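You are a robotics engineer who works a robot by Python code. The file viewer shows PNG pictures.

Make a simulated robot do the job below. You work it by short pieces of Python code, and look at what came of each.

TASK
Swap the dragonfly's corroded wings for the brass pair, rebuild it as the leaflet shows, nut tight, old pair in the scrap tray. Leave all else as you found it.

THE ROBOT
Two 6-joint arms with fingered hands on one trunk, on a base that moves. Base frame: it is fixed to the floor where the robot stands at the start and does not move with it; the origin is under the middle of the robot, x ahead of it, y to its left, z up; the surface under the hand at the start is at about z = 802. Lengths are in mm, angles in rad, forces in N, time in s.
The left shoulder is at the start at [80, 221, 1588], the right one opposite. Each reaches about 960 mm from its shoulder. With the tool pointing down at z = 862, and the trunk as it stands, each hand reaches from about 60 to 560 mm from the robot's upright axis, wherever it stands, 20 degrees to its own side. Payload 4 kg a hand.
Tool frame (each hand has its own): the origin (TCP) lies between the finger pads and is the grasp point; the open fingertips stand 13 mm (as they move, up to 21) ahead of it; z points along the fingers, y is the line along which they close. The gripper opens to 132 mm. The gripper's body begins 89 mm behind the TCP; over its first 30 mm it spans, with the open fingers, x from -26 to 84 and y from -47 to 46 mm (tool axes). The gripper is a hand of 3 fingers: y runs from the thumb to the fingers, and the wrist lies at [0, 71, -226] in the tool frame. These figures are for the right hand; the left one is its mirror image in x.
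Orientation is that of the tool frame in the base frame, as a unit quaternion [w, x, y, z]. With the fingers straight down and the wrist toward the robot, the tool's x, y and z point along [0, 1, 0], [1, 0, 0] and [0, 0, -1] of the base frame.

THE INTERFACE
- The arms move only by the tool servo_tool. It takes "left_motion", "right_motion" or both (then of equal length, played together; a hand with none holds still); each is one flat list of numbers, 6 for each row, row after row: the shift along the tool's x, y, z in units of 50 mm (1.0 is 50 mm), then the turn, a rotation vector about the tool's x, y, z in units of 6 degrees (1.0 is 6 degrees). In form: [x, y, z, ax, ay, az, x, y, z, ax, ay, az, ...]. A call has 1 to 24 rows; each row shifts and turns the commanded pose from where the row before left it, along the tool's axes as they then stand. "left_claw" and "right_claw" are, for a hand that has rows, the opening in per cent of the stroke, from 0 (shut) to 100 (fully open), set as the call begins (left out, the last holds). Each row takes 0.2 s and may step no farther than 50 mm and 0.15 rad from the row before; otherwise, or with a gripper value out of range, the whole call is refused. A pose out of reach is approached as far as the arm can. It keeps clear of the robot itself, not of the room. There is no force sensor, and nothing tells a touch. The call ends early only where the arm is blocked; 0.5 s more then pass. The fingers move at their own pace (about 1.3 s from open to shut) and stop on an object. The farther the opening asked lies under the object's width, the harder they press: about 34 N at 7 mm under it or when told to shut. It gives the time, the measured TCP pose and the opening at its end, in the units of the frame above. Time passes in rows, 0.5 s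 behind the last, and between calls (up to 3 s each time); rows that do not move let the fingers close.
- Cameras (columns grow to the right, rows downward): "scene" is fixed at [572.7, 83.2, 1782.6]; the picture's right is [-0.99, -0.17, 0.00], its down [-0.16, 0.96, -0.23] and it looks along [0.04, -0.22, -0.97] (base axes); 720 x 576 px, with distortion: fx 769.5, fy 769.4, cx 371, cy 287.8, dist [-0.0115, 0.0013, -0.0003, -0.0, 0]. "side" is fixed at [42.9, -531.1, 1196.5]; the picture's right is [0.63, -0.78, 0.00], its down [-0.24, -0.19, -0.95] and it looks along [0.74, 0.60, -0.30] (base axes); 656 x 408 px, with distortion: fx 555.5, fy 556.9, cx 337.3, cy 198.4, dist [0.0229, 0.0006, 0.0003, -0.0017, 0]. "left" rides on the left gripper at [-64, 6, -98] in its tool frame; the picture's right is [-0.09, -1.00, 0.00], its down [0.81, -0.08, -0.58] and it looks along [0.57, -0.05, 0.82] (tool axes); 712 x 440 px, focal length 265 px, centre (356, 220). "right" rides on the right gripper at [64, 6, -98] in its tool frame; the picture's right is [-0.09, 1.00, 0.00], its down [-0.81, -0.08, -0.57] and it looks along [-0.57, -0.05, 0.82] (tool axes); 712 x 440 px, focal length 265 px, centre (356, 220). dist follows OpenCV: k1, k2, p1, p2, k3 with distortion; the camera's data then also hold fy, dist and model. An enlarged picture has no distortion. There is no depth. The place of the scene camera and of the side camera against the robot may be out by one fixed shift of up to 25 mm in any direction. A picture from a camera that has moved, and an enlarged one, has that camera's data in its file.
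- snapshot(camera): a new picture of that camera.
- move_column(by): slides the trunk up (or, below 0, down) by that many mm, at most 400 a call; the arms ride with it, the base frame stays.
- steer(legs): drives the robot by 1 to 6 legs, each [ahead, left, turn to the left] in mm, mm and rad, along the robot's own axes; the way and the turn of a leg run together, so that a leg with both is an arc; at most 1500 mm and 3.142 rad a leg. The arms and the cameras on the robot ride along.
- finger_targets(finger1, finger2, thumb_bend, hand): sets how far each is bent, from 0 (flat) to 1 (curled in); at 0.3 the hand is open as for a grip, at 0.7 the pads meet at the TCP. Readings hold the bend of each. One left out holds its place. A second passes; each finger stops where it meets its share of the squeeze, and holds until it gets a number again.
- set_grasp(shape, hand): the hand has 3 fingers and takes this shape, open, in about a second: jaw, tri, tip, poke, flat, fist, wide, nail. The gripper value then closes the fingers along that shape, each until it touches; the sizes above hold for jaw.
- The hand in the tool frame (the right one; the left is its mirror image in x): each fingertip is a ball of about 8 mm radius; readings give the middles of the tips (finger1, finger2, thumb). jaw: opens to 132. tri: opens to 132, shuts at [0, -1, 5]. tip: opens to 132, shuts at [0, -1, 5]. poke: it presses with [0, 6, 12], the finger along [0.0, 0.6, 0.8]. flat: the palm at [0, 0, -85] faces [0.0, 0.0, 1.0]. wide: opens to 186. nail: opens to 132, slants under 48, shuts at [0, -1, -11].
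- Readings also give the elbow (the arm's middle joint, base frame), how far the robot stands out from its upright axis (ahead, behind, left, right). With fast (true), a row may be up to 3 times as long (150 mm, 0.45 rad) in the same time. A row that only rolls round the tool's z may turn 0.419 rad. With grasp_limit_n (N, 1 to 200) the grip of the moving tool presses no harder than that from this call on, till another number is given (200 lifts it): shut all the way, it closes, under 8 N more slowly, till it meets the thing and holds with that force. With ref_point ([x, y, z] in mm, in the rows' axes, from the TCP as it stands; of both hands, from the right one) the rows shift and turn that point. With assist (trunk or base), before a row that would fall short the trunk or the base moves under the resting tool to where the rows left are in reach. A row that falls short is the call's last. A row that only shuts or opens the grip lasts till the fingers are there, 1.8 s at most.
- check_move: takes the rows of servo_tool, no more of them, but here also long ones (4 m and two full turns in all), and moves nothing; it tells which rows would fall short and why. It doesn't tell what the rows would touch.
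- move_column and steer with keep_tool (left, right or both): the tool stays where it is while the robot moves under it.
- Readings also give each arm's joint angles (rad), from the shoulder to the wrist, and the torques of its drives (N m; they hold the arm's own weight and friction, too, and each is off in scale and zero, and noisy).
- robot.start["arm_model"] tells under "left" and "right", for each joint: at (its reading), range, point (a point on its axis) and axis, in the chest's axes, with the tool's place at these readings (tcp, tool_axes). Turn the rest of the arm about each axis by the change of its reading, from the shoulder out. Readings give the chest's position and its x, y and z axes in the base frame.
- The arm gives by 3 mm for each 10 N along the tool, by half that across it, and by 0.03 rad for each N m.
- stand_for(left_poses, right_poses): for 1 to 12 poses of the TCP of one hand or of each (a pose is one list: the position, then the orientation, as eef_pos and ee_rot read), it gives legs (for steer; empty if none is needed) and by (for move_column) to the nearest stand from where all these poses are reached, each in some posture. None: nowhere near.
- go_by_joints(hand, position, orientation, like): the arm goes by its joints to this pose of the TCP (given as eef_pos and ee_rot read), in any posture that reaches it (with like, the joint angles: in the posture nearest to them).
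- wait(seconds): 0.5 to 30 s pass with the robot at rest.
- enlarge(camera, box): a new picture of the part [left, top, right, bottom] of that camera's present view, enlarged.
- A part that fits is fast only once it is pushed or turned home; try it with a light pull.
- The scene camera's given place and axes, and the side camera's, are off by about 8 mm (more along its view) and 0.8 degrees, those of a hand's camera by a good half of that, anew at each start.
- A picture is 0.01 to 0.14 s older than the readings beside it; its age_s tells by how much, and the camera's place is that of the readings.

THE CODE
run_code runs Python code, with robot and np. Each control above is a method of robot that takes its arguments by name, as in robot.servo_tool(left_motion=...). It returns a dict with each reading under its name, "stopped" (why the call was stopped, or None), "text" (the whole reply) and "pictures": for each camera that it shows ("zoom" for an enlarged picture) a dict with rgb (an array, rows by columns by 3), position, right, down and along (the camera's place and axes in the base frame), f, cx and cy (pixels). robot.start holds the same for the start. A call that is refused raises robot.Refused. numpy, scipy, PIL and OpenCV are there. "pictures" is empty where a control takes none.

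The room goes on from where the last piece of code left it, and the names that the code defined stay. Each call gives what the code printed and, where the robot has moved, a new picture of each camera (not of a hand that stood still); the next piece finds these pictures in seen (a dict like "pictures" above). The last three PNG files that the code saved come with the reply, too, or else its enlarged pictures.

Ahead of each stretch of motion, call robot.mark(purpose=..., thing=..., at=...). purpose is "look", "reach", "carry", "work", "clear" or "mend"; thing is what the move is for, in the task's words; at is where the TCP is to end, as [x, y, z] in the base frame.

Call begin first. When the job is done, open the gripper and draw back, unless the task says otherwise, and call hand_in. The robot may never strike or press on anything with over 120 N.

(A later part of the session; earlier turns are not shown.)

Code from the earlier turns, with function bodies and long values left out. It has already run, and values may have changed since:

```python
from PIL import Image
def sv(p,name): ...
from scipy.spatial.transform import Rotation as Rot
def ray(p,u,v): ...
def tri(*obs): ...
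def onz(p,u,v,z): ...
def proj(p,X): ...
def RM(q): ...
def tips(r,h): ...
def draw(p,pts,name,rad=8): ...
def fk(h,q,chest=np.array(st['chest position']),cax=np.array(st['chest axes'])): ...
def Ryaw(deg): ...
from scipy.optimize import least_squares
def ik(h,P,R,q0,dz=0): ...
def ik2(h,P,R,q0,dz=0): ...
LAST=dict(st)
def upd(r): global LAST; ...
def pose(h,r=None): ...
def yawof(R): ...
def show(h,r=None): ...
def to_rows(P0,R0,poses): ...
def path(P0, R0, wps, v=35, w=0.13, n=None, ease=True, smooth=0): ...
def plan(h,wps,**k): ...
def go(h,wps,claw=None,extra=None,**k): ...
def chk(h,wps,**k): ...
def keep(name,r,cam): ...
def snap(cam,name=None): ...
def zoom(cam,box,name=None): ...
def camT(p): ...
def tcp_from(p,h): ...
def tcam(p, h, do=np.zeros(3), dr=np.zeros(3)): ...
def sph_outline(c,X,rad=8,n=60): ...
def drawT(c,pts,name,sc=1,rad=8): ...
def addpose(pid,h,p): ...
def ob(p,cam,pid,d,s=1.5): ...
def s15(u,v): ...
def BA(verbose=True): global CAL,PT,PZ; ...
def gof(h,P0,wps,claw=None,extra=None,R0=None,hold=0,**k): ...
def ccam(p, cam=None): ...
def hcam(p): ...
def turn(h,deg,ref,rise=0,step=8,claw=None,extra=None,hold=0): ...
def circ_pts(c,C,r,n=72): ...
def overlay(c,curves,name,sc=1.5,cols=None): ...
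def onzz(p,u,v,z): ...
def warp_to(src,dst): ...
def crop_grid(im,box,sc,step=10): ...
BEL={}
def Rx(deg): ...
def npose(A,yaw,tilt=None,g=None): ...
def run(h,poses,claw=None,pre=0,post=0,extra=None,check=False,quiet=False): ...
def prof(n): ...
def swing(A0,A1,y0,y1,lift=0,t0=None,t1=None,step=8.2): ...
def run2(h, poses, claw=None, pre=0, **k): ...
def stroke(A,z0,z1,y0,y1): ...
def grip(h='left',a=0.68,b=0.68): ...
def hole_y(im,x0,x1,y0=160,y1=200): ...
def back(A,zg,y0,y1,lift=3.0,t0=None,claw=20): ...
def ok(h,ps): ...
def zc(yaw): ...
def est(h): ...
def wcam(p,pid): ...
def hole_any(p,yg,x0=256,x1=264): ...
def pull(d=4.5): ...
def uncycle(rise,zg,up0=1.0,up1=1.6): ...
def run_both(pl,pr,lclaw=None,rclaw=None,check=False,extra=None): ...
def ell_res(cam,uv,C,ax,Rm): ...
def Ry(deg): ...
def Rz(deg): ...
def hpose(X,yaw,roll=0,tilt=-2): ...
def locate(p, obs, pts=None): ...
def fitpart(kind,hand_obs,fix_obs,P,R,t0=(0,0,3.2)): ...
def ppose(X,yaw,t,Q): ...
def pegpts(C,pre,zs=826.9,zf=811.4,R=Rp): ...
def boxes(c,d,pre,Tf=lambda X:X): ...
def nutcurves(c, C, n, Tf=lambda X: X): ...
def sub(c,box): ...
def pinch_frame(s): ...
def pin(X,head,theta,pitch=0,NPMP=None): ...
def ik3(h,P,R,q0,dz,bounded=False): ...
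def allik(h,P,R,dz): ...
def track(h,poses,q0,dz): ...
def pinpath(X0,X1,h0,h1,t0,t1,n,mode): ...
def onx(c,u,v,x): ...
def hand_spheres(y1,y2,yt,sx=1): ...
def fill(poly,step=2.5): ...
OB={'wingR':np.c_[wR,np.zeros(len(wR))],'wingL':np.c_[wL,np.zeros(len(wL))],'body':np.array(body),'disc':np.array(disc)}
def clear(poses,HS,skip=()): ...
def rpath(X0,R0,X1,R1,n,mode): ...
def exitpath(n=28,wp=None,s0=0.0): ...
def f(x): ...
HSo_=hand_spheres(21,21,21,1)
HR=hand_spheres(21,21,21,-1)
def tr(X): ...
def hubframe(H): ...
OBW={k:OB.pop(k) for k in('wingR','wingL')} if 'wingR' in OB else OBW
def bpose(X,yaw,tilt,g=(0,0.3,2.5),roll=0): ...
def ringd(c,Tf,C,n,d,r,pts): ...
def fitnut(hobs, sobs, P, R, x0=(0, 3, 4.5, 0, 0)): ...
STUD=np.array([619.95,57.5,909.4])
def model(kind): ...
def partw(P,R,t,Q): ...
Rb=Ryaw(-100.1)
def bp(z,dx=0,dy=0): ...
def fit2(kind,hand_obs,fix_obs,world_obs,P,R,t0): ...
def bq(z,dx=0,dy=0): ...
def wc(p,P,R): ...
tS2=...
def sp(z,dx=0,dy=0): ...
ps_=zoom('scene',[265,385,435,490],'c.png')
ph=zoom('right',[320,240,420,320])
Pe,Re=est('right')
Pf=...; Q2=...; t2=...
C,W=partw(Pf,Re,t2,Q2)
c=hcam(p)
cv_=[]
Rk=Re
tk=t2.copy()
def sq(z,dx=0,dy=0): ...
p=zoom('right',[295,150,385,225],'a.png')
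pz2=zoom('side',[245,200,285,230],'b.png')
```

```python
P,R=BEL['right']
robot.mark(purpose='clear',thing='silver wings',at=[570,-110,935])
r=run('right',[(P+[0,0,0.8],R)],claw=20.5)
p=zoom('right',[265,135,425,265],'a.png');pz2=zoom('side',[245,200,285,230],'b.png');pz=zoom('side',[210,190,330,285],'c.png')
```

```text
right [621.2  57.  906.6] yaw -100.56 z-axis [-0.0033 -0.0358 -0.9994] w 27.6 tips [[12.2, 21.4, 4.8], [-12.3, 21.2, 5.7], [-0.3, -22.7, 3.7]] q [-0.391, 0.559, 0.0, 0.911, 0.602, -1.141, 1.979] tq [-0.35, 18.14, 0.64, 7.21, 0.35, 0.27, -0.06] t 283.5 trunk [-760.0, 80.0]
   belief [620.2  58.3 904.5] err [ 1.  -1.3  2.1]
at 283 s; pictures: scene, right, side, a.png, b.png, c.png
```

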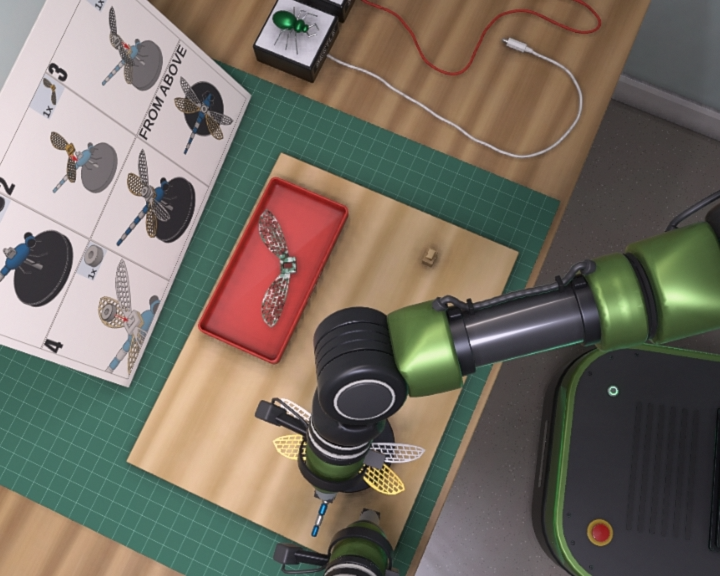

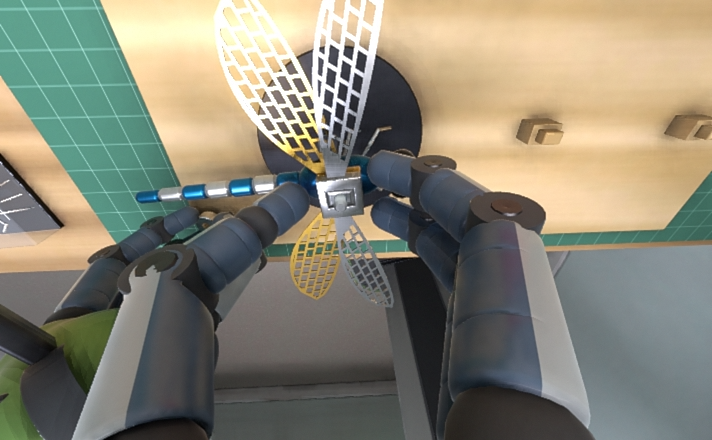

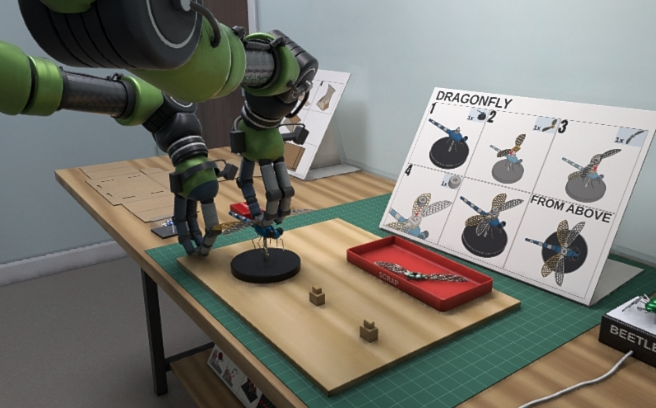

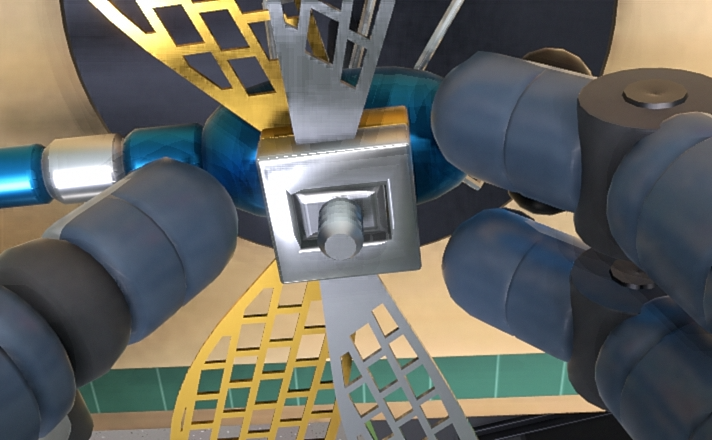

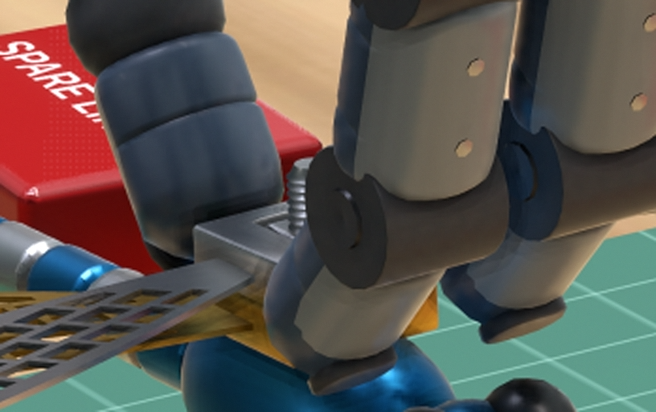

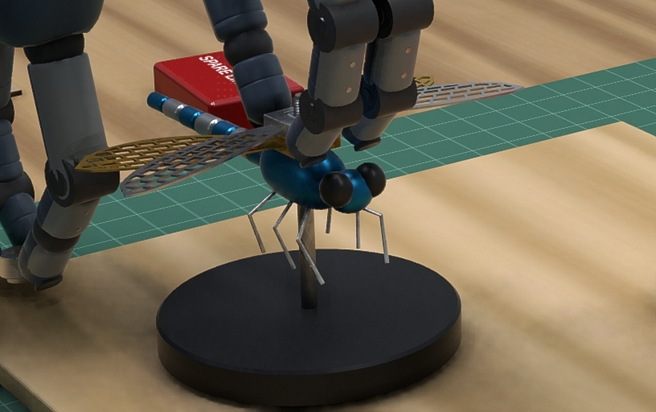

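```python
Pe,Re=est('right');BEL['right']=(Pe,Re)
PARKR=hpose([575,-135,925],-106)
ps=[(Pe+[0,0,3],Re),(Pe+[0,0,10],Re),(Pe+[0,0,20],Re)]+path(Pe+[0,0,20],Re,[(Pe+[-2,-8,32],Re),PARKR],v=25,smooth=1)
b=PARKR[0]+HR[:,:3]@PARKR[1].T;dm=1e9
for yaw in range(-180,151,10):
    P,R=npose([620,57.5,912],yaw);a=P+HSo_[:,:3]@R.T
    dm=min(dm,(np.linalg.norm(a[:,None]-b[None],axis=2)-HSo_[:,3,None]-HR[None,:,3]).min())
print('gap to the left hand',dm,clear(ps[2:],HR))
if ok('right',ps):
    robot.mark(purpose='clear',thing='silver wings',at=PARKR[0].tolist())
    r=run('right',ps)
    pw=zoom('scene',[325,415,375,465],'a.png');pz2=zoom('side',[245,200,285,230],'b.png');pA=zoom('left',[315,180,375,235],'c.png');pB=zoom('side',[180,235,215,262]);pz=zoom('side',[210,190,330,285])
```

```text
gap to the left hand 53.56255645270376 {'body': (12.4, 2, 19), 'disc': (85.1, 0, 20), 'board': (99.2, 0, 20)}
every row is in reach
right [ 575.5 -135.1  929.3] yaw -105.98 z-axis [-0.0107 -0.0328 -0.9994] w 28.2 tips [[12.4, 21.5, 4.8], [-12.3, 21.2, 5.7], [-0.3, -22.7, 3.7]] q [-0.054, 0.251, 0.0, 1.449, 0.627, -1.47, 1.911] tq [-0.13, 13.0, 0.74, 6.83, 0.31, 0.32, -0.03] t 286.9 trunk [-760.0, 80.0]
   belief [ 575.1 -134.7  929.5] err [ 0.4 -0.4 -0.2]
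at 287 s; pictures: scene, right, side, a.png, b.png, c.png
```

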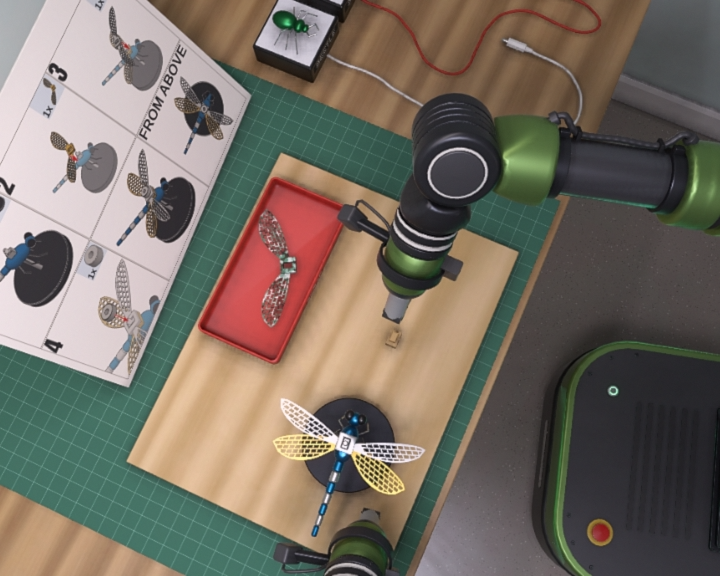

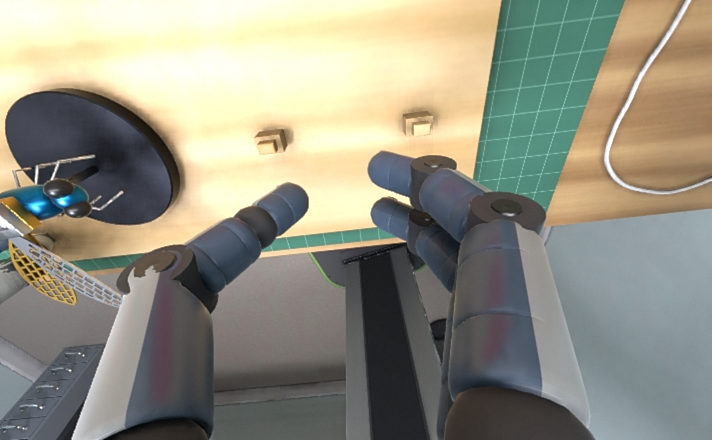

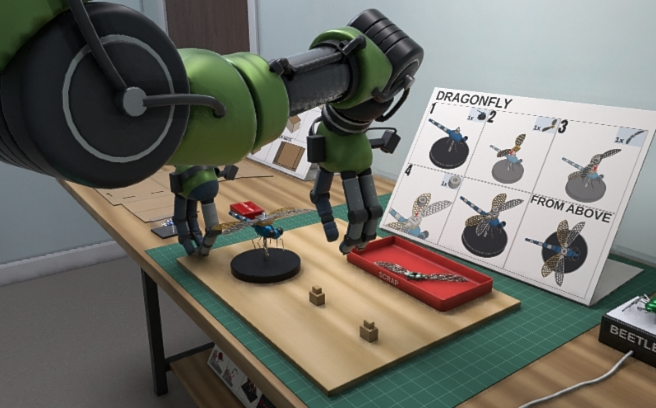

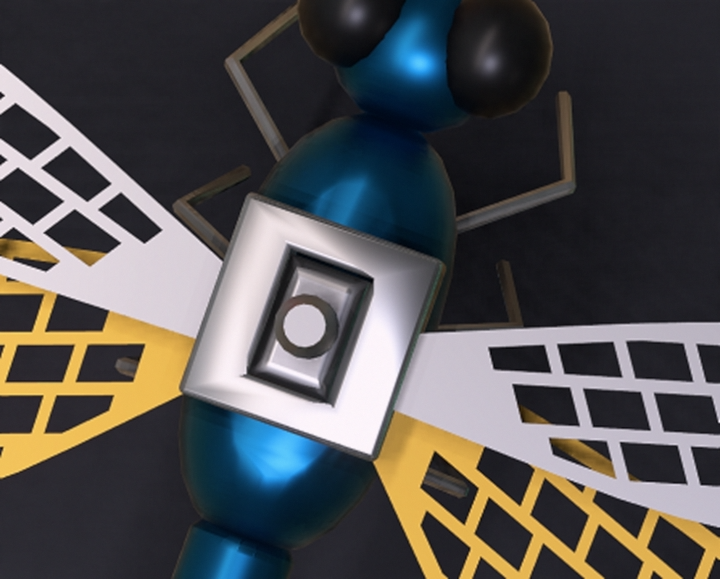

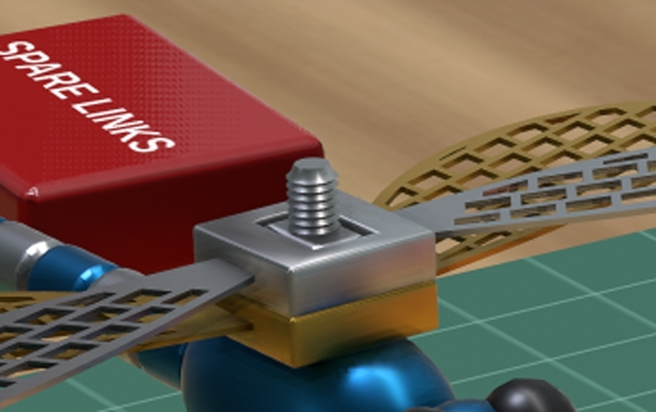

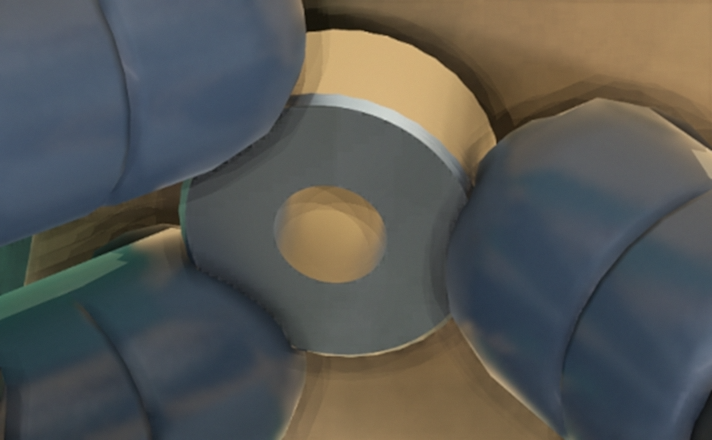

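```python
Pe,Re=est('left');show('left')
H=[(0,8.35,[(300,106),(330,106),(370,115),(410,134),(445,165),(466,195),(320,353),(360,355),(400,347),(440,325),(187,220),(189,195)]),(0,3.25,[(274,233),(333,283),(386,237),(327,186)]),(8.3,9,[(310,30),(340,29),(380,36),(430,58),(470,97),(494,135)]),(.7,9,[(310,94),(350,96),(400,113),(440,141),(465,170),(179,215)])]
NT,NN,Pf=fitnut([(pA,H,2)],[],Pe,Re)
cs=ccam(pw,'scene');cd=ccam(pz2,'side')
print('stud',tri((cs,303,324),(cd,308,163)))
for a,b in (((249,195),(435,234)),((444,264),(288,271)),((374,458),(194,226))): print(tri((cs,*a),(cd,*b)))
im=np.clip((pB['rgb']/255.)**0.7*300,0,255).astype(np.uint8);c=ccam(pB,'side')
overlay(dict(c,rgb=im),nutcurves(c,NT+11*NN,NN,lambda X:Pe+Re@X),'a.png');Image.fromarray(im).save('b.png')
for t in LAST['left_fingertips']: d=np.array(t)-NT;print('depth',(d@NN).round(1),'r',np.linalg.norm(d-(d@NN)*NN).round(1))
```

```text
left [585.5 177.7 831.3] yaw 84.16 z-axis [ 3.e-04  6.e-03 -1.e+00] w 13.2 tips [[-12.6, 15.3, 5.1], [12.2, 13.7, 6.5], [-0.3, -11.9, 3.0]] q [0.049, 0.419, 0.0, 0.909, 0.686, -1.477, 1.299] tq [0.43, 17.27, 0.33, 7.13, 0.43, -0.16, -0.04] t 286.9 trunk [-760.0, 80.0]
top [-0.34  4.61  2.57] tilt deg [ 0.4 -7.1] sd [0.26 0.05 0.45] [0.7 1. ] dP [0. 0. 0.] rms 0.79
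stud (array([619.9,  57.6, 909.5]), [0.4, 0.4])
(array([627.7,  46.1, 901.3]), [0.0, 0.0])
(array([608.1,  49.5, 901.5]), [0.1, 0.1])
(array([611.7,  68.6, 901.7]), [0.1, 0.1])
depth 1.1 r 16.4
depth 2.9 r 15.7
depth 2.5 r 16.3
at 287 s; pictures: a.png, b.png
```

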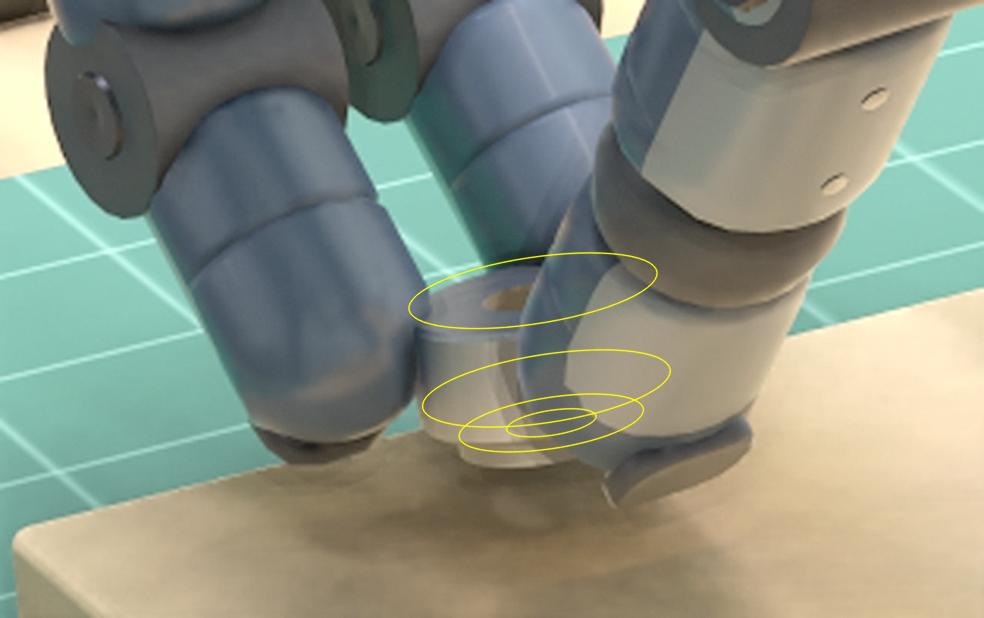

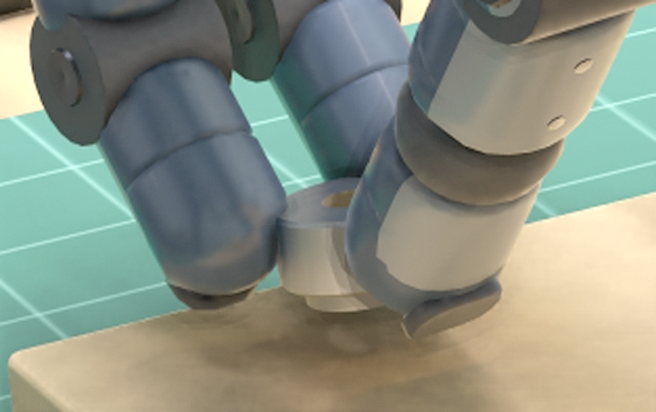

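```python
S=[(8.3,9,[(283,285),(300,295),(330,295)]),(11,6.6,[(307,305),(330,312),(360,310)]),(0,8.35,[(285,217),(310,222),(340,220),(290,195),(320,183),(350,178)]),(4,9,[(277,250)])]
NT,NN,Pf=fitnut([(pA,H,2)],[(ccam(pB,'side'),S,2)],Pe,Re)
def qalign(n):
    v=np.cross(n,[0,0,1.]);return Rot.from_rotvec(v/np.linalg.norm(v)*np.arcsin(np.linalg.norm(v))).as_matrix()
def mpose(X,yaw,NT_=None,NN_=None):
    # X: centre of the nut's top face
    R=Ryaw(yaw)@qalign(NN if NN_ is None else NN_);return np.array(X,float)-R@(NT if NT_ is None else NT_),R
STUD=np.array([619.95,57.55,909.4])
BEL['left']=(Pf,Re)
tg=mpose([STUD[0],STUD[1],923.5],150)
ps=[(Pf+[0,0,4],Re)]+path(Pf+[0,0,4],Re,[mpose([584,183,880],88),mpose([588,165,932],100),mpose([614,78,940],142),mpose([STUD[0],STUD[1]+1,932],150),tg],v=17,w=0.11,smooth=1)
OB.update(OBW);print(len(ps),clear(ps,hand_spheres(15,14,12,1)))
Q,info=track('left',ps,LAST['left_joint angles'],-80);print(info,Q[-1].round(2))
st=[mpose([STUD[0],STUD[1],917],y) for y in np.linspace(150,-180,41)]
Q2,info=track('left',st,Q[-1],-80);print(info,Q2[[0,10,20,30,40]].round(2))
print(np.array([q for q,_ in ps]).round(0));ok('left',ps)
```

```text
top [-0.17  4.61  2.86] tilt deg [ 0.4 -7. ] sd [0.23 0.05 0.4 ] [0.5 0.7] dP [-0.19 -0.13 -0.86] rms 0.74
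18 {'body': (9.6, 17, 14), 'disc': (43.9, 0, 15), 'wingR': (19.9, 2, 17), 'wingL': (15.3, 17, 20), 'board': (7.5, 0, 6)}
{'cost': np.float64(0.0), 'margin': np.float64(0.14), 'sing': np.float64(1.06), 'elb': np.float64(0.89), 'step': np.float64(0.14)} [-0.28  0.41  0.    1.21  0.14 -1.06  2.86]
{'cost': np.float64(0.0), 'margin': np.float64(0.03), 'sing': np.float64(1.04), 'elb': np.float64(0.7), 'step': np.float64(0.17)} [[-0.28  0.41  0.    1.19  0.14 -1.04  2.86]
 [-0.23  0.55  0.    0.97  0.57 -1.61  1.4 ]
 [-0.29  0.7   0.    0.7   0.02 -1.98  0.03]
 [-0.36  0.57  0.    0.93 -0.56 -1.64 -1.35]
 [-0.32  0.42  0.    1.18 -0.2  -1.06 -2.78]]
[[585. 178. 834.]
 [585. 178. 841.]
 [584. 178. 853.]
 [584. 178. 868.]
 [584. 176. 884.]
 [585. 172. 899.]
 [587. 167. 915.]
 [589. 160. 928.]
 [592. 151. 934.]
 [596. 139. 936.]
 [600. 127. 937.]
 [604. 114. 939.]
 [609. 102. 940.]
 [613.  90. 941.]
 [617.  77. 941.]
 [621.  65. 937.]
 [623.  57. 932.]
 [624.  55. 926.]]
every row is in reach
at 287 s; pictures: scene, side
```

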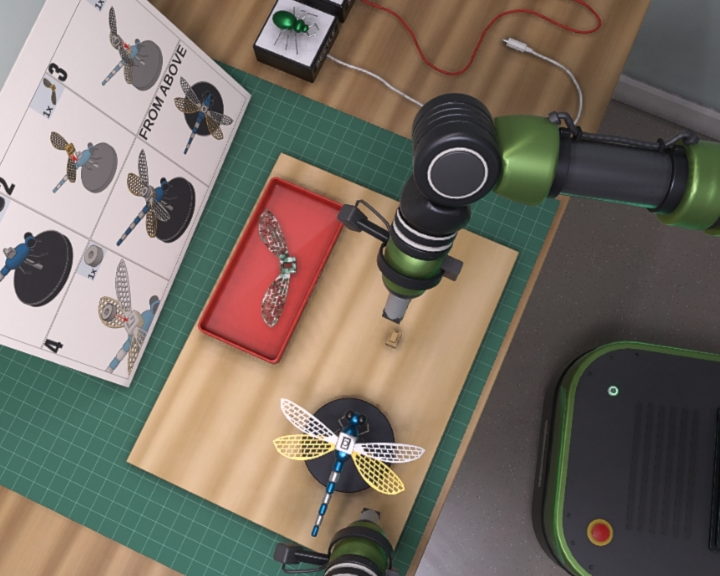

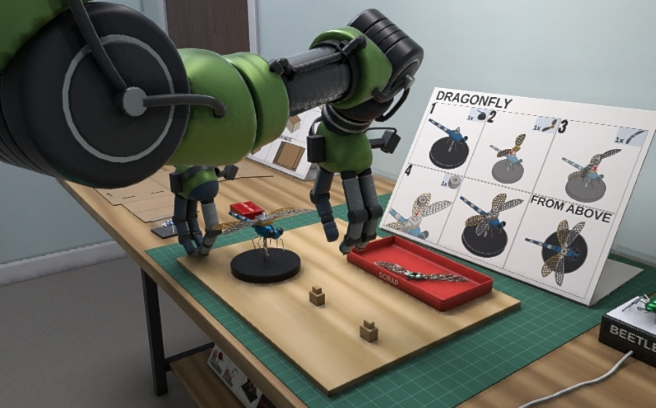

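```python
robot.mark(purpose='carry',thing='nut',at=tg[0].tolist())
r=run('left',ps)
pA=zoom('left',[315,180,375,235],'a.png');pL=zoom('left',[280,130,430,260],'b.png');pB=zoom('side',[247,192,283,222],'c.png')
```

```text
left [624.8  53.8 928. ] yaw 150.41 z-axis [-0.1028  0.0695 -0.9923] w 13.3 tips [[-12.0, 14.4, 6.4], [12.2, 13.7, 6.5], [-0.2, -11.8, 3.1]] q [-0.286, 0.4, 0.0, 1.246, 0.134, -1.084, 2.875] tq [0.02, 18.79, 0.15, 7.68, -0.09, 0.47, 0.0] t 290.9 trunk [-760.0, 80.0]
   belief [624.1  54.9 925.8] err [ 0.7 -1.1  2.2]
at 291 s; pictures: scene, left, side, a.png, b.png, c.png
```

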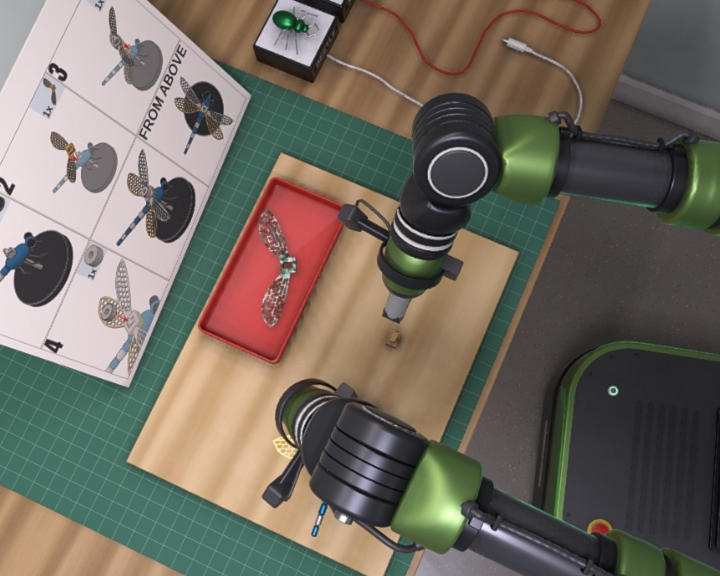

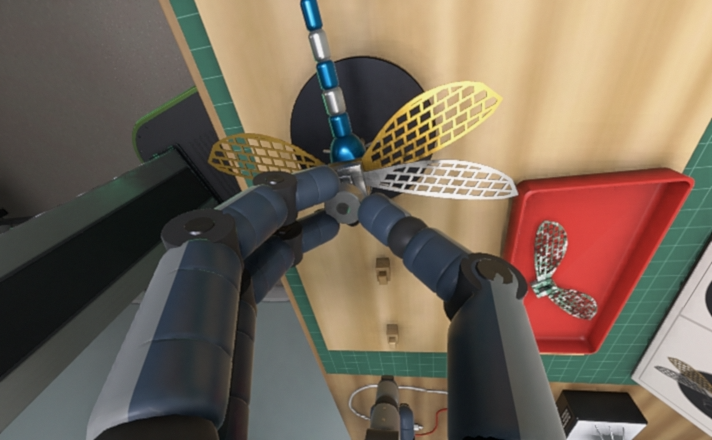

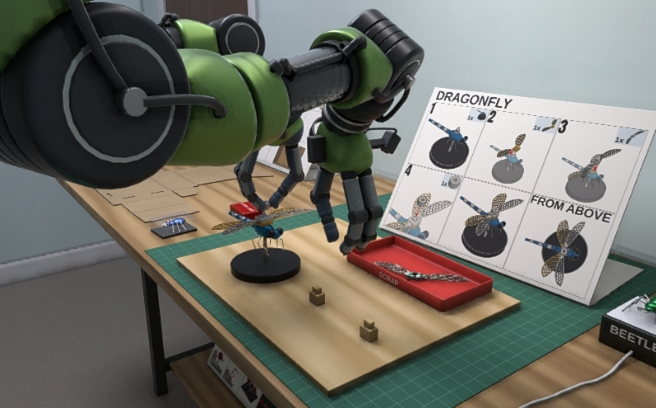

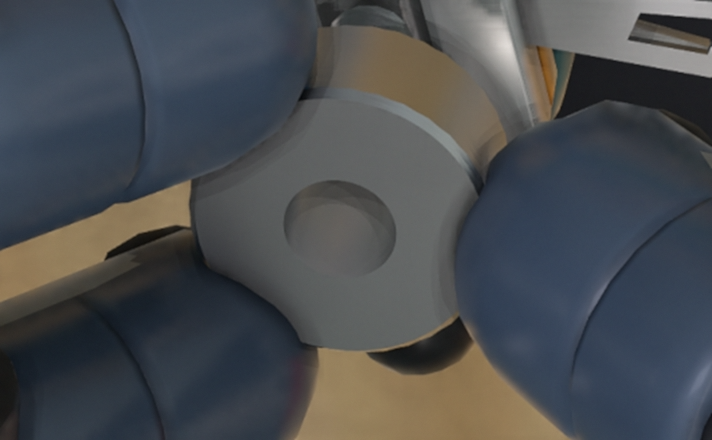

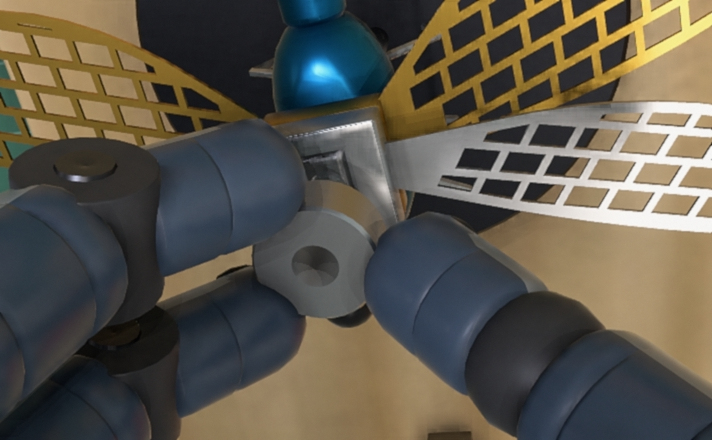

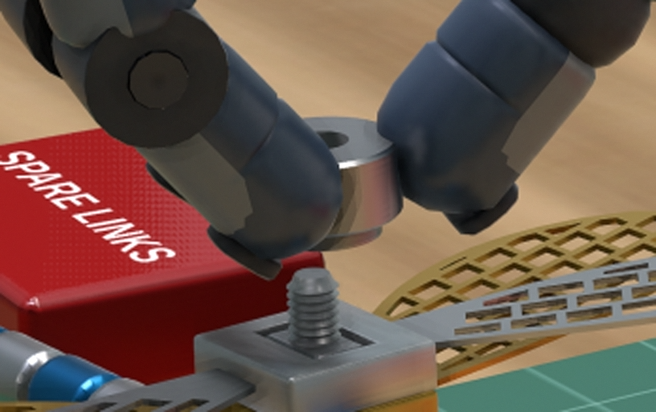

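```python
pH=zoom('left',[320,155,385,205],'a.png');pB2=zoom('side',[257,197,277,213],'b.png')
def br(p,name,g=.7):
    im=np.clip((p['rgb']/255.)**g*290,0,255).astype(np.uint8);Image.fromarray(im).save(name);return im
br(pH,'a.png');br(pB2,'b.png');br(pA,'c.png');print(pB2['f'],pB['f'])
```

```text
8699.1 7647.5
at 291 s; pictures: a.png, b.png, c.png
```

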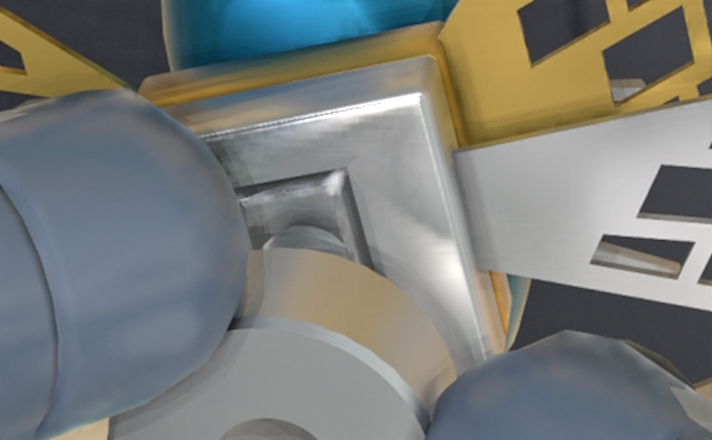

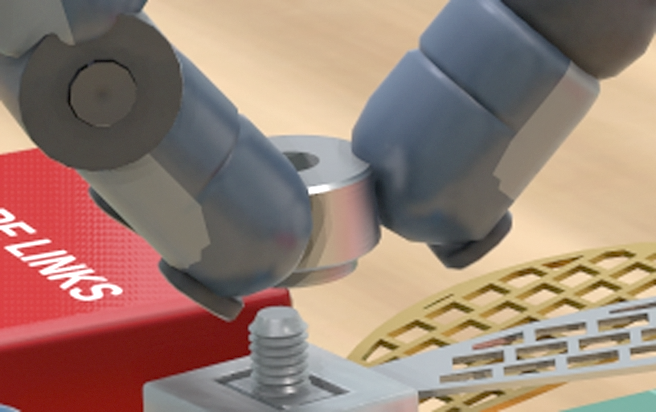

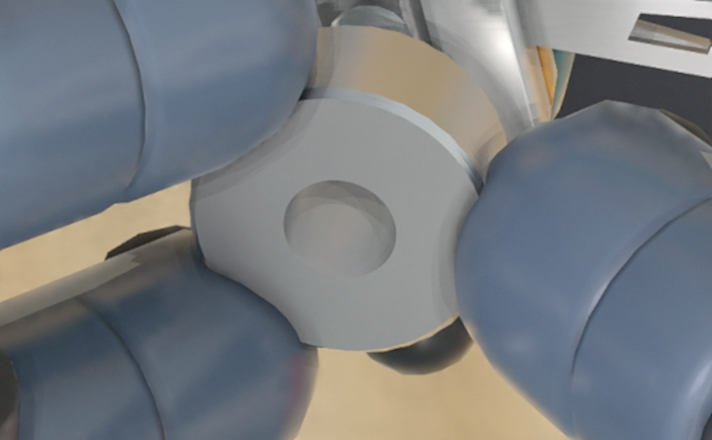

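```python
def fitnut2(hobs,sobs,wobs,wring,P,R,x0):
    def f(x):
        n=np.array([x[3],x[4],1.]);r=[]
        for p,L,s in hobs:
            for d,rr,pts in L: r+=list(np.array(ringd(hcam(p),lambda X:X,x[:3],n,d,rr,pts))/s)
        for c,L,s in sobs:
            for d,rr,pts in L: r+=list(np.array(ringd(c,lambda X:P+x[5:8]+X@R.T,x[:3],n,d,rr,pts))/s)
        for p,X,uv,s in wobs: r+=list((proj(hcam(p),R.T@(X-P-x[5:8]))-uv)/s)
        for p,C,rr,pts,s in wring: r+=list(np.array(ringd(hcam(p),lambda X:(X-P-x[5:8])@R,C,np.array([0,0,-1.]),0,rr,pts))/s)
        return np.r_[r,x[5:8]/.8]
    s=least_squares(f,np.r_[x0,0,0,0],x_scale=[1,1,1,.05,.05,1,1,1],loss='soft_l1')
    n=np.array([s.x[3],s.x[4],1]);n/=np.linalg.norm(n);Pf=P+s.x[5:8]
    print('top',s.x[:3].round(2),'tilt deg',np.degrees(s.x[3:5]).round(1),'dP',s.x[5:].round(2),'rms',np.sqrt((s.fun**2).mean()).round(2),s.fun[-10:].round(1))
    print('world top',(Pf+R@s.x[:3]).round(2),'collar',(Pf+R@(s.x[:3]+11*n)).round(2),'axis',(R@n).round(3))
    return s.x[:3],n,Pf
Pe,Re=est('left')
H=[(0,8.35,[(305,99),(335,99),(375,108),(415,127),(450,158),(473,188),(325,348),(365,349),(405,341),(445,320),(197,215),(198,190)]),(0,3.25,[(284,228),(342,277),(396,232),(336,180)]),(8.3,9,[(322,27),(350,26),(390,32),(440,54),(480,92),(505,135)]),(.7,9,[(315,88),(355,90),(405,105),(450,137),(475,168),(190,210)])]
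S=[(8.3,9,[(310,272),(335,265),(360,257),(377,244)]),(11,6.6,[(295,287),(325,284),(345,278)]),(0,8.35,[(310,188),(335,184),(358,176),(280,135),(310,135),(345,140)]),(4,9,[(378,205)]),(0,3.25,[(300,151),(319,159),(300,169)])]
cd=ccam(pB2,'side');print('stud in side',proj(cd,STUD))
BLc=STUD+Rb@[9.75,-9.75,7.75]
NT,NN,Pf=fitnut2([(pA,H,2)],[(cd,S,2)],[(pH,BLc,(421,94),2.5)],[],Pe,Re,np.r_[NT,0,-.12])
c=hcam(pH);Tf=lambda X:Re.T@(X-Pf);t=np.linspace(0,6.3,50)
cv_=[[proj(c,Tf(STUD+Rb@[a*9.75,b*9.75,7.75])) for a,b in((1,1),(1,-1),(-1,-1),(-1,1),(1,1))],[proj(c,Tf(STUD+[3*np.cos(x),3*np.sin(x),-8.4])) for x in t],[proj(c,Tf(STUD+[2*np.cos(x),2*np.sin(x),0])) for x in t]]+nutcurves(c,NT+11*NN,NN)
overlay(dict(c,rgb=br(pH,'a.png')),cv_,'a.png');overlay(dict(cd,rgb=br(pB2,'b.png')),nutcurves(cd,NT+11*NN,NN,lambda X:Pf+Re@X),'b.png')
```

```text
stud in side [278.75760821 312.62629943]
top [-0.26  4.11  3.37] tilt deg [ 0.1 -7.7] dP [ 0.03  0.05 -0.05] rms 0.76 [ 0.   0.3  0.4 -0.9 -1.1  0.4  0.1  0.   0.1 -0.1]
world top [621.44  56.8  925.01] collar [621.58  56.83 914.01] axis [ 0.012  0.002 -1.   ]
at 291 s; pictures: a.png, b.png
```

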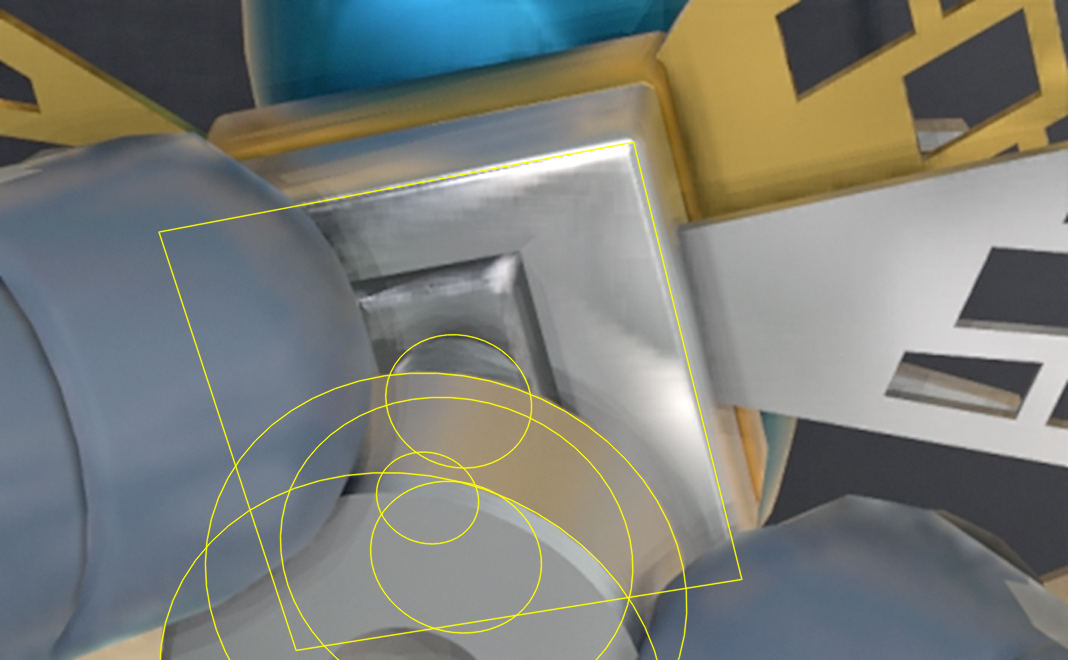

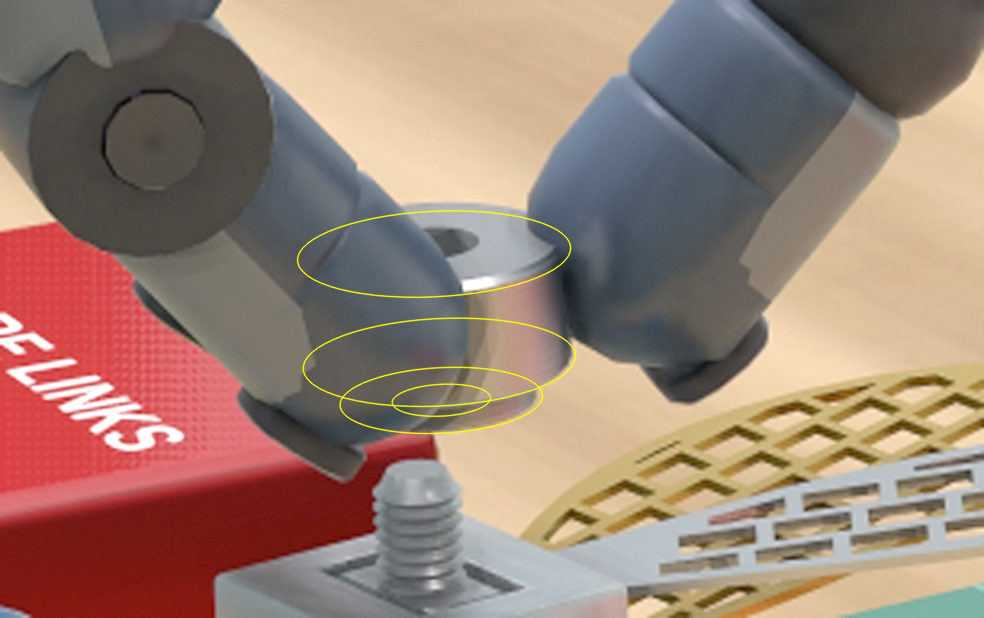

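```python
BEL['left']=(Pf,Re)
def mp(z,yaw=150.4,dx=0,dy=0): return mpose([STUD[0]+dx,STUD[1]+dy,z+11],yaw)
r=run('left',[mp(913.3),mp(912.2),mp(911),mp(910)])
pA=zoom('left',[315,180,375,235]);pH=zoom('left',[320,155,385,205]);pB2=zoom('side',[257,197,277,213]);br(pH,'a.png');br(pB2,'b.png');br(pA,'c.png');None
```

```text
left [622.9  54.9 923.9] yaw 150.19 z-axis [-0.1116  0.0692 -0.9913] w 13.3 tips [[-12.0, 14.4, 6.4], [12.2, 13.7, 6.5], [-0.2, -11.8, 3.1]] q [-0.281, 0.398, 0.0, 1.237, 0.14, -1.08, 2.871] tq [-0.32, 18.35, -0.03, 7.35, -0.03, 0.32, 0.03] t 292.2 trunk [-760.0, 80.0]
   belief [623.8  55.1 923.8] err [-0.9 -0.2  0.1]
at 292 s; pictures: scene, left, side, a.png, b.png, c.png
```

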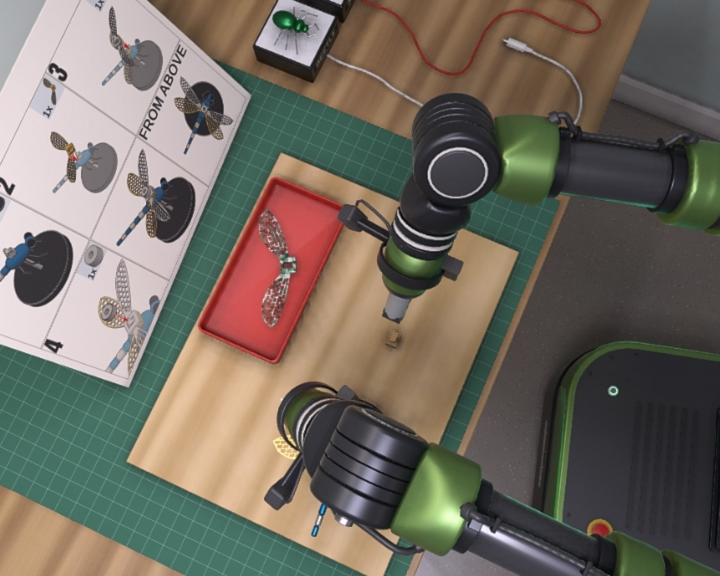

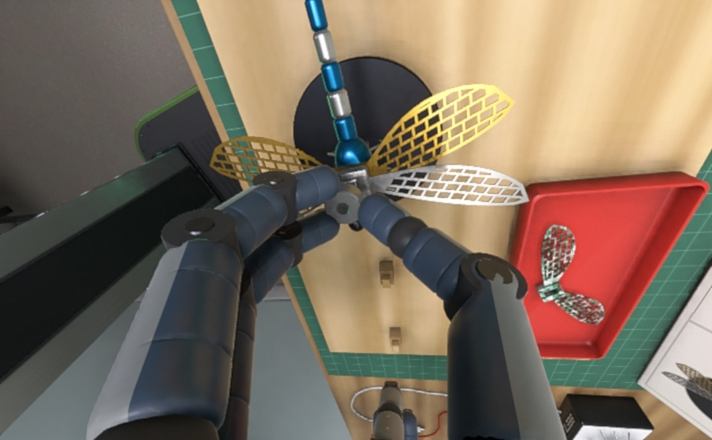

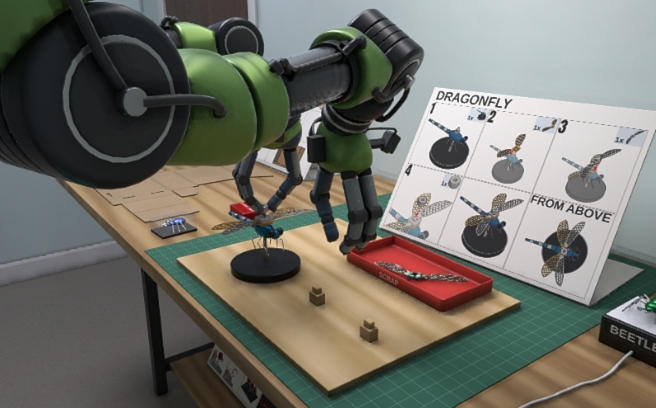

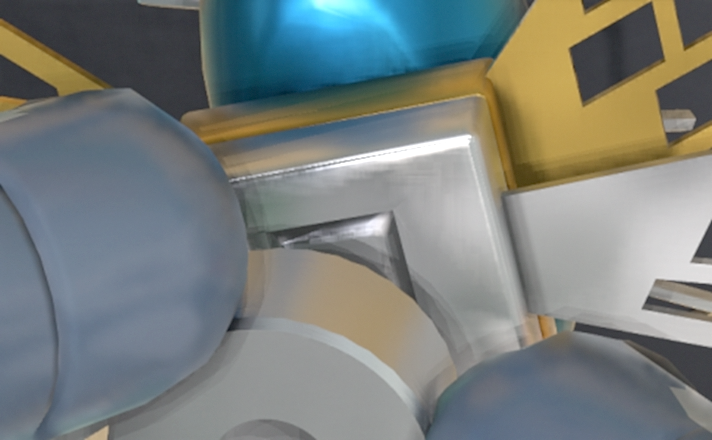

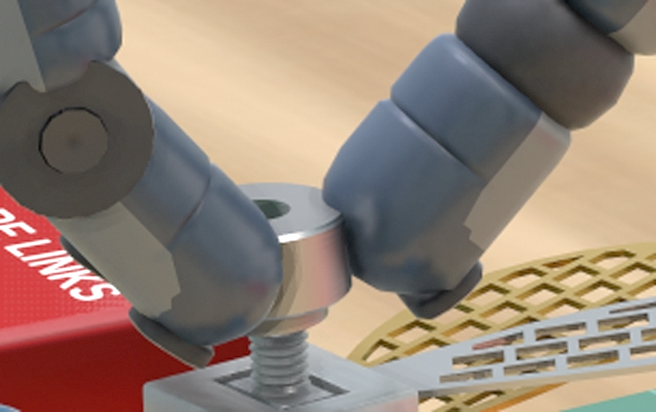

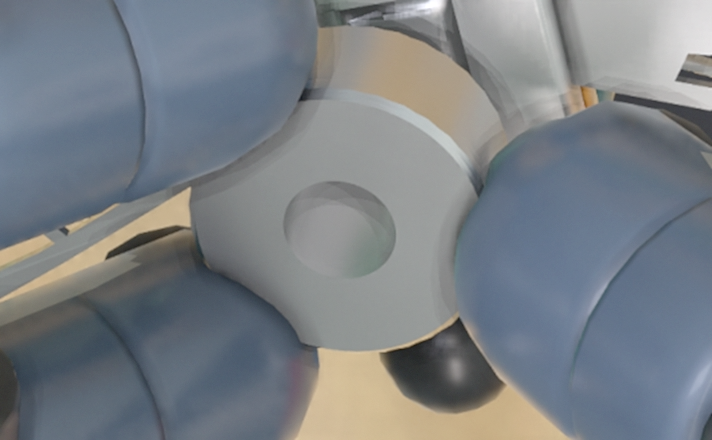

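```python
Pe,Re=est('left')
def sh(L,du,dv): return [(d,r_,[(u+du,v+dv) for u,v in pts]) for d,r_,pts in L]
S2=sh(S,-29,48.5)
NT,NN,Pf=fitnut2([(pA,H,2)],[(ccam(pB2,'side'),S2,2)],[(pH,BLc,(470,137),2.5)],[],Pe,Re,np.r_[NT,0,-.12])
cd=ccam(pB2,'side');overlay(dict(cd,rgb=br(pB2,'b.png')),nutcurves(cd,NT+11*NN,NN,lambda X:Pf+Re@X),'b.png')
```

```text
top [-0.18  4.1   3.51] tilt deg [ 0.1 -7.7] dP [-0.36  0.53 -0.89] rms 0.78 [ 0.2  0.4  0.5 -0.7 -1.   0.1 -0.  -0.5  0.7 -1.1]
world top [618.79  58.51 920.26] collar [618.84  58.53 909.26] axis [ 0.004  0.002 -1.   ]
at 292 s; pictures: b.png
```

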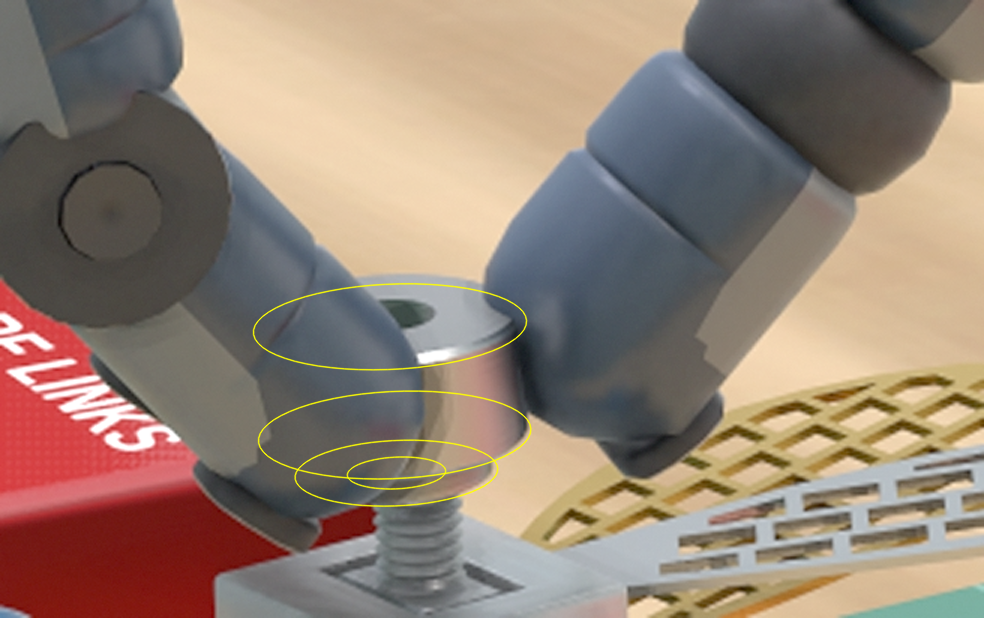

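```python
BEL['left']=(Pf,Re)
r=run('left',[mp(909.3,150.2),mp(908.9,150.2)])
pA=zoom('left',[315,180,375,235]);pH=zoom('left',[320,155,385,205]);pB2=zoom('side',[257,197,277,213]);br(pH,'a.png');br(pB2,'b.png');br(pA,'c.png');None
```

```text
left [622.4  55.3 924.5] yaw 150.15 z-axis [-0.1192  0.0624 -0.9909] w 13.0 tips [[-12.0, 11.2, 5.7], [11.5, 9.9, 4.8], [-0.5, -15.1, 6.0]] q [-0.279, 0.405, 0.0, 1.223, 0.148, -1.082, 2.869] tq [-0.88, 19.64, 0.03, 8.34, 0.3, 1.0, 0.03] t 293.1 trunk [-760.0, 80.0]
   belief [623.8  55.1 922.8] err [-1.4  0.2  1.7]
at 293 s; pictures: scene, side, a.png, b.png, c.png
```

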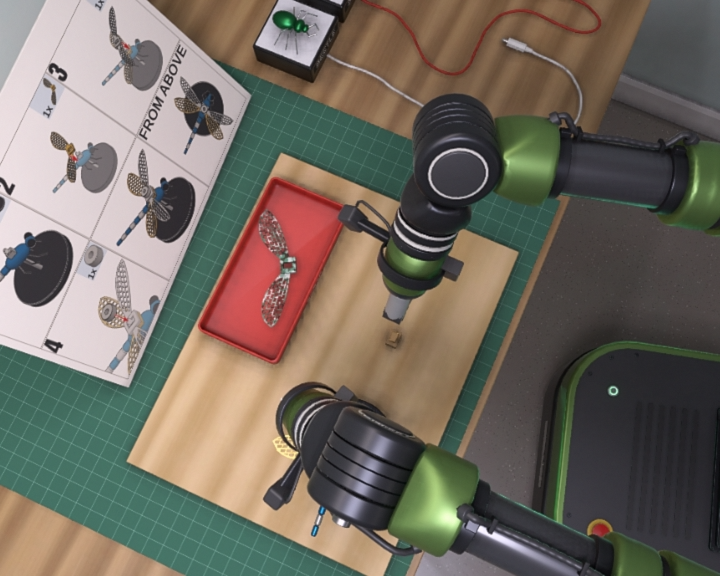

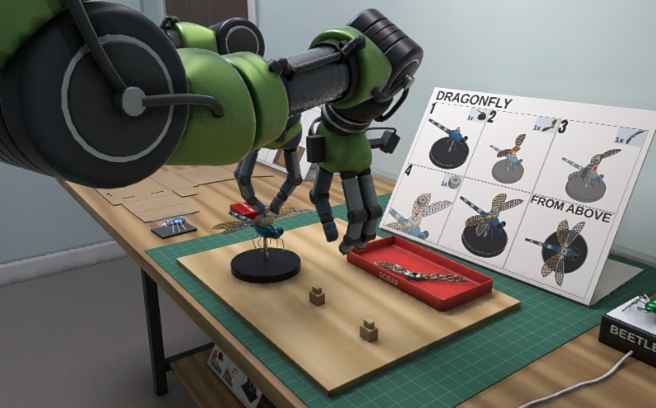

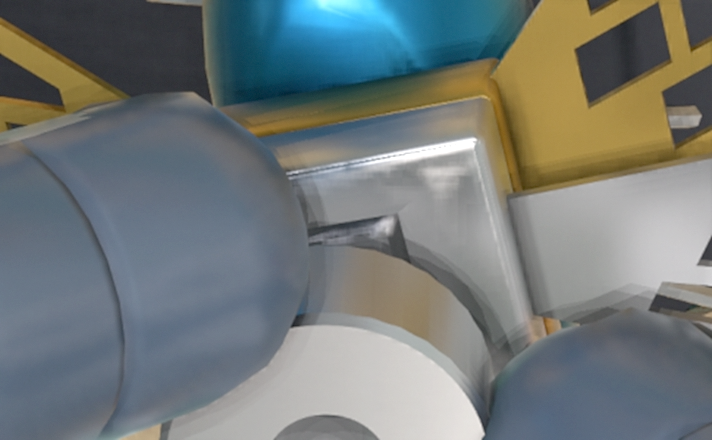

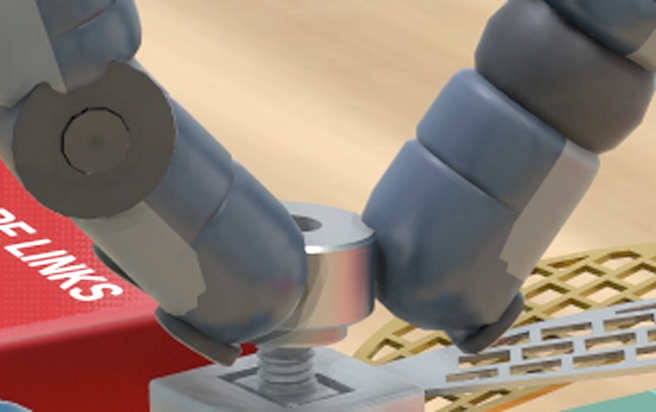

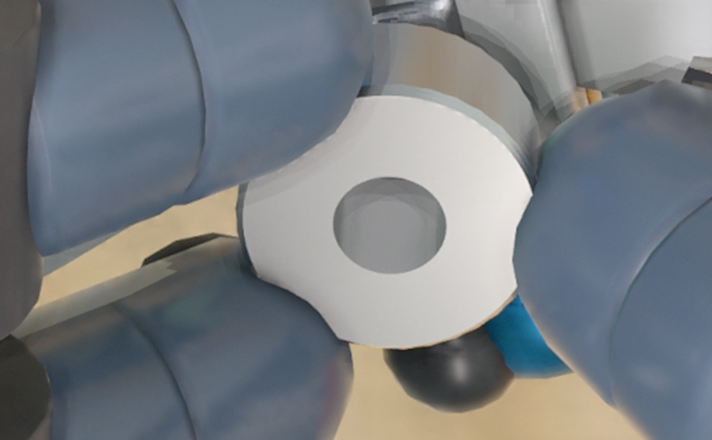

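```python
Pe,Re=est('left');show('left');print(LAST['left_bend'])
pA=zoom('left',[315,180,375,235]);pB2=zoom('side',[257,199,277,215]);pz=zoom('side',[225,195,310,285]);br(pA,'a.png');br(pB2,'b.png');br(pz,'c.png');None
```

```text
left [622.4  55.3 924.5] yaw 150.15 z-axis [-0.1192  0.0624 -0.9909] w 13.0 tips [[-12.0, 11.2, 5.7], [11.5, 9.9, 4.8], [-0.5, -15.1, 6.0]] q [-0.279, 0.405, 0.0, 1.223, 0.148, -1.082, 2.869] tq [-0.88, 19.64, 0.03, 8.34, 0.3, 1.0, 0.03] t 293.1 trunk [-760.0, 80.0]
[0.68, 0.68, 0.69]
at 293 s; pictures: a.png, b.png, c.png
```

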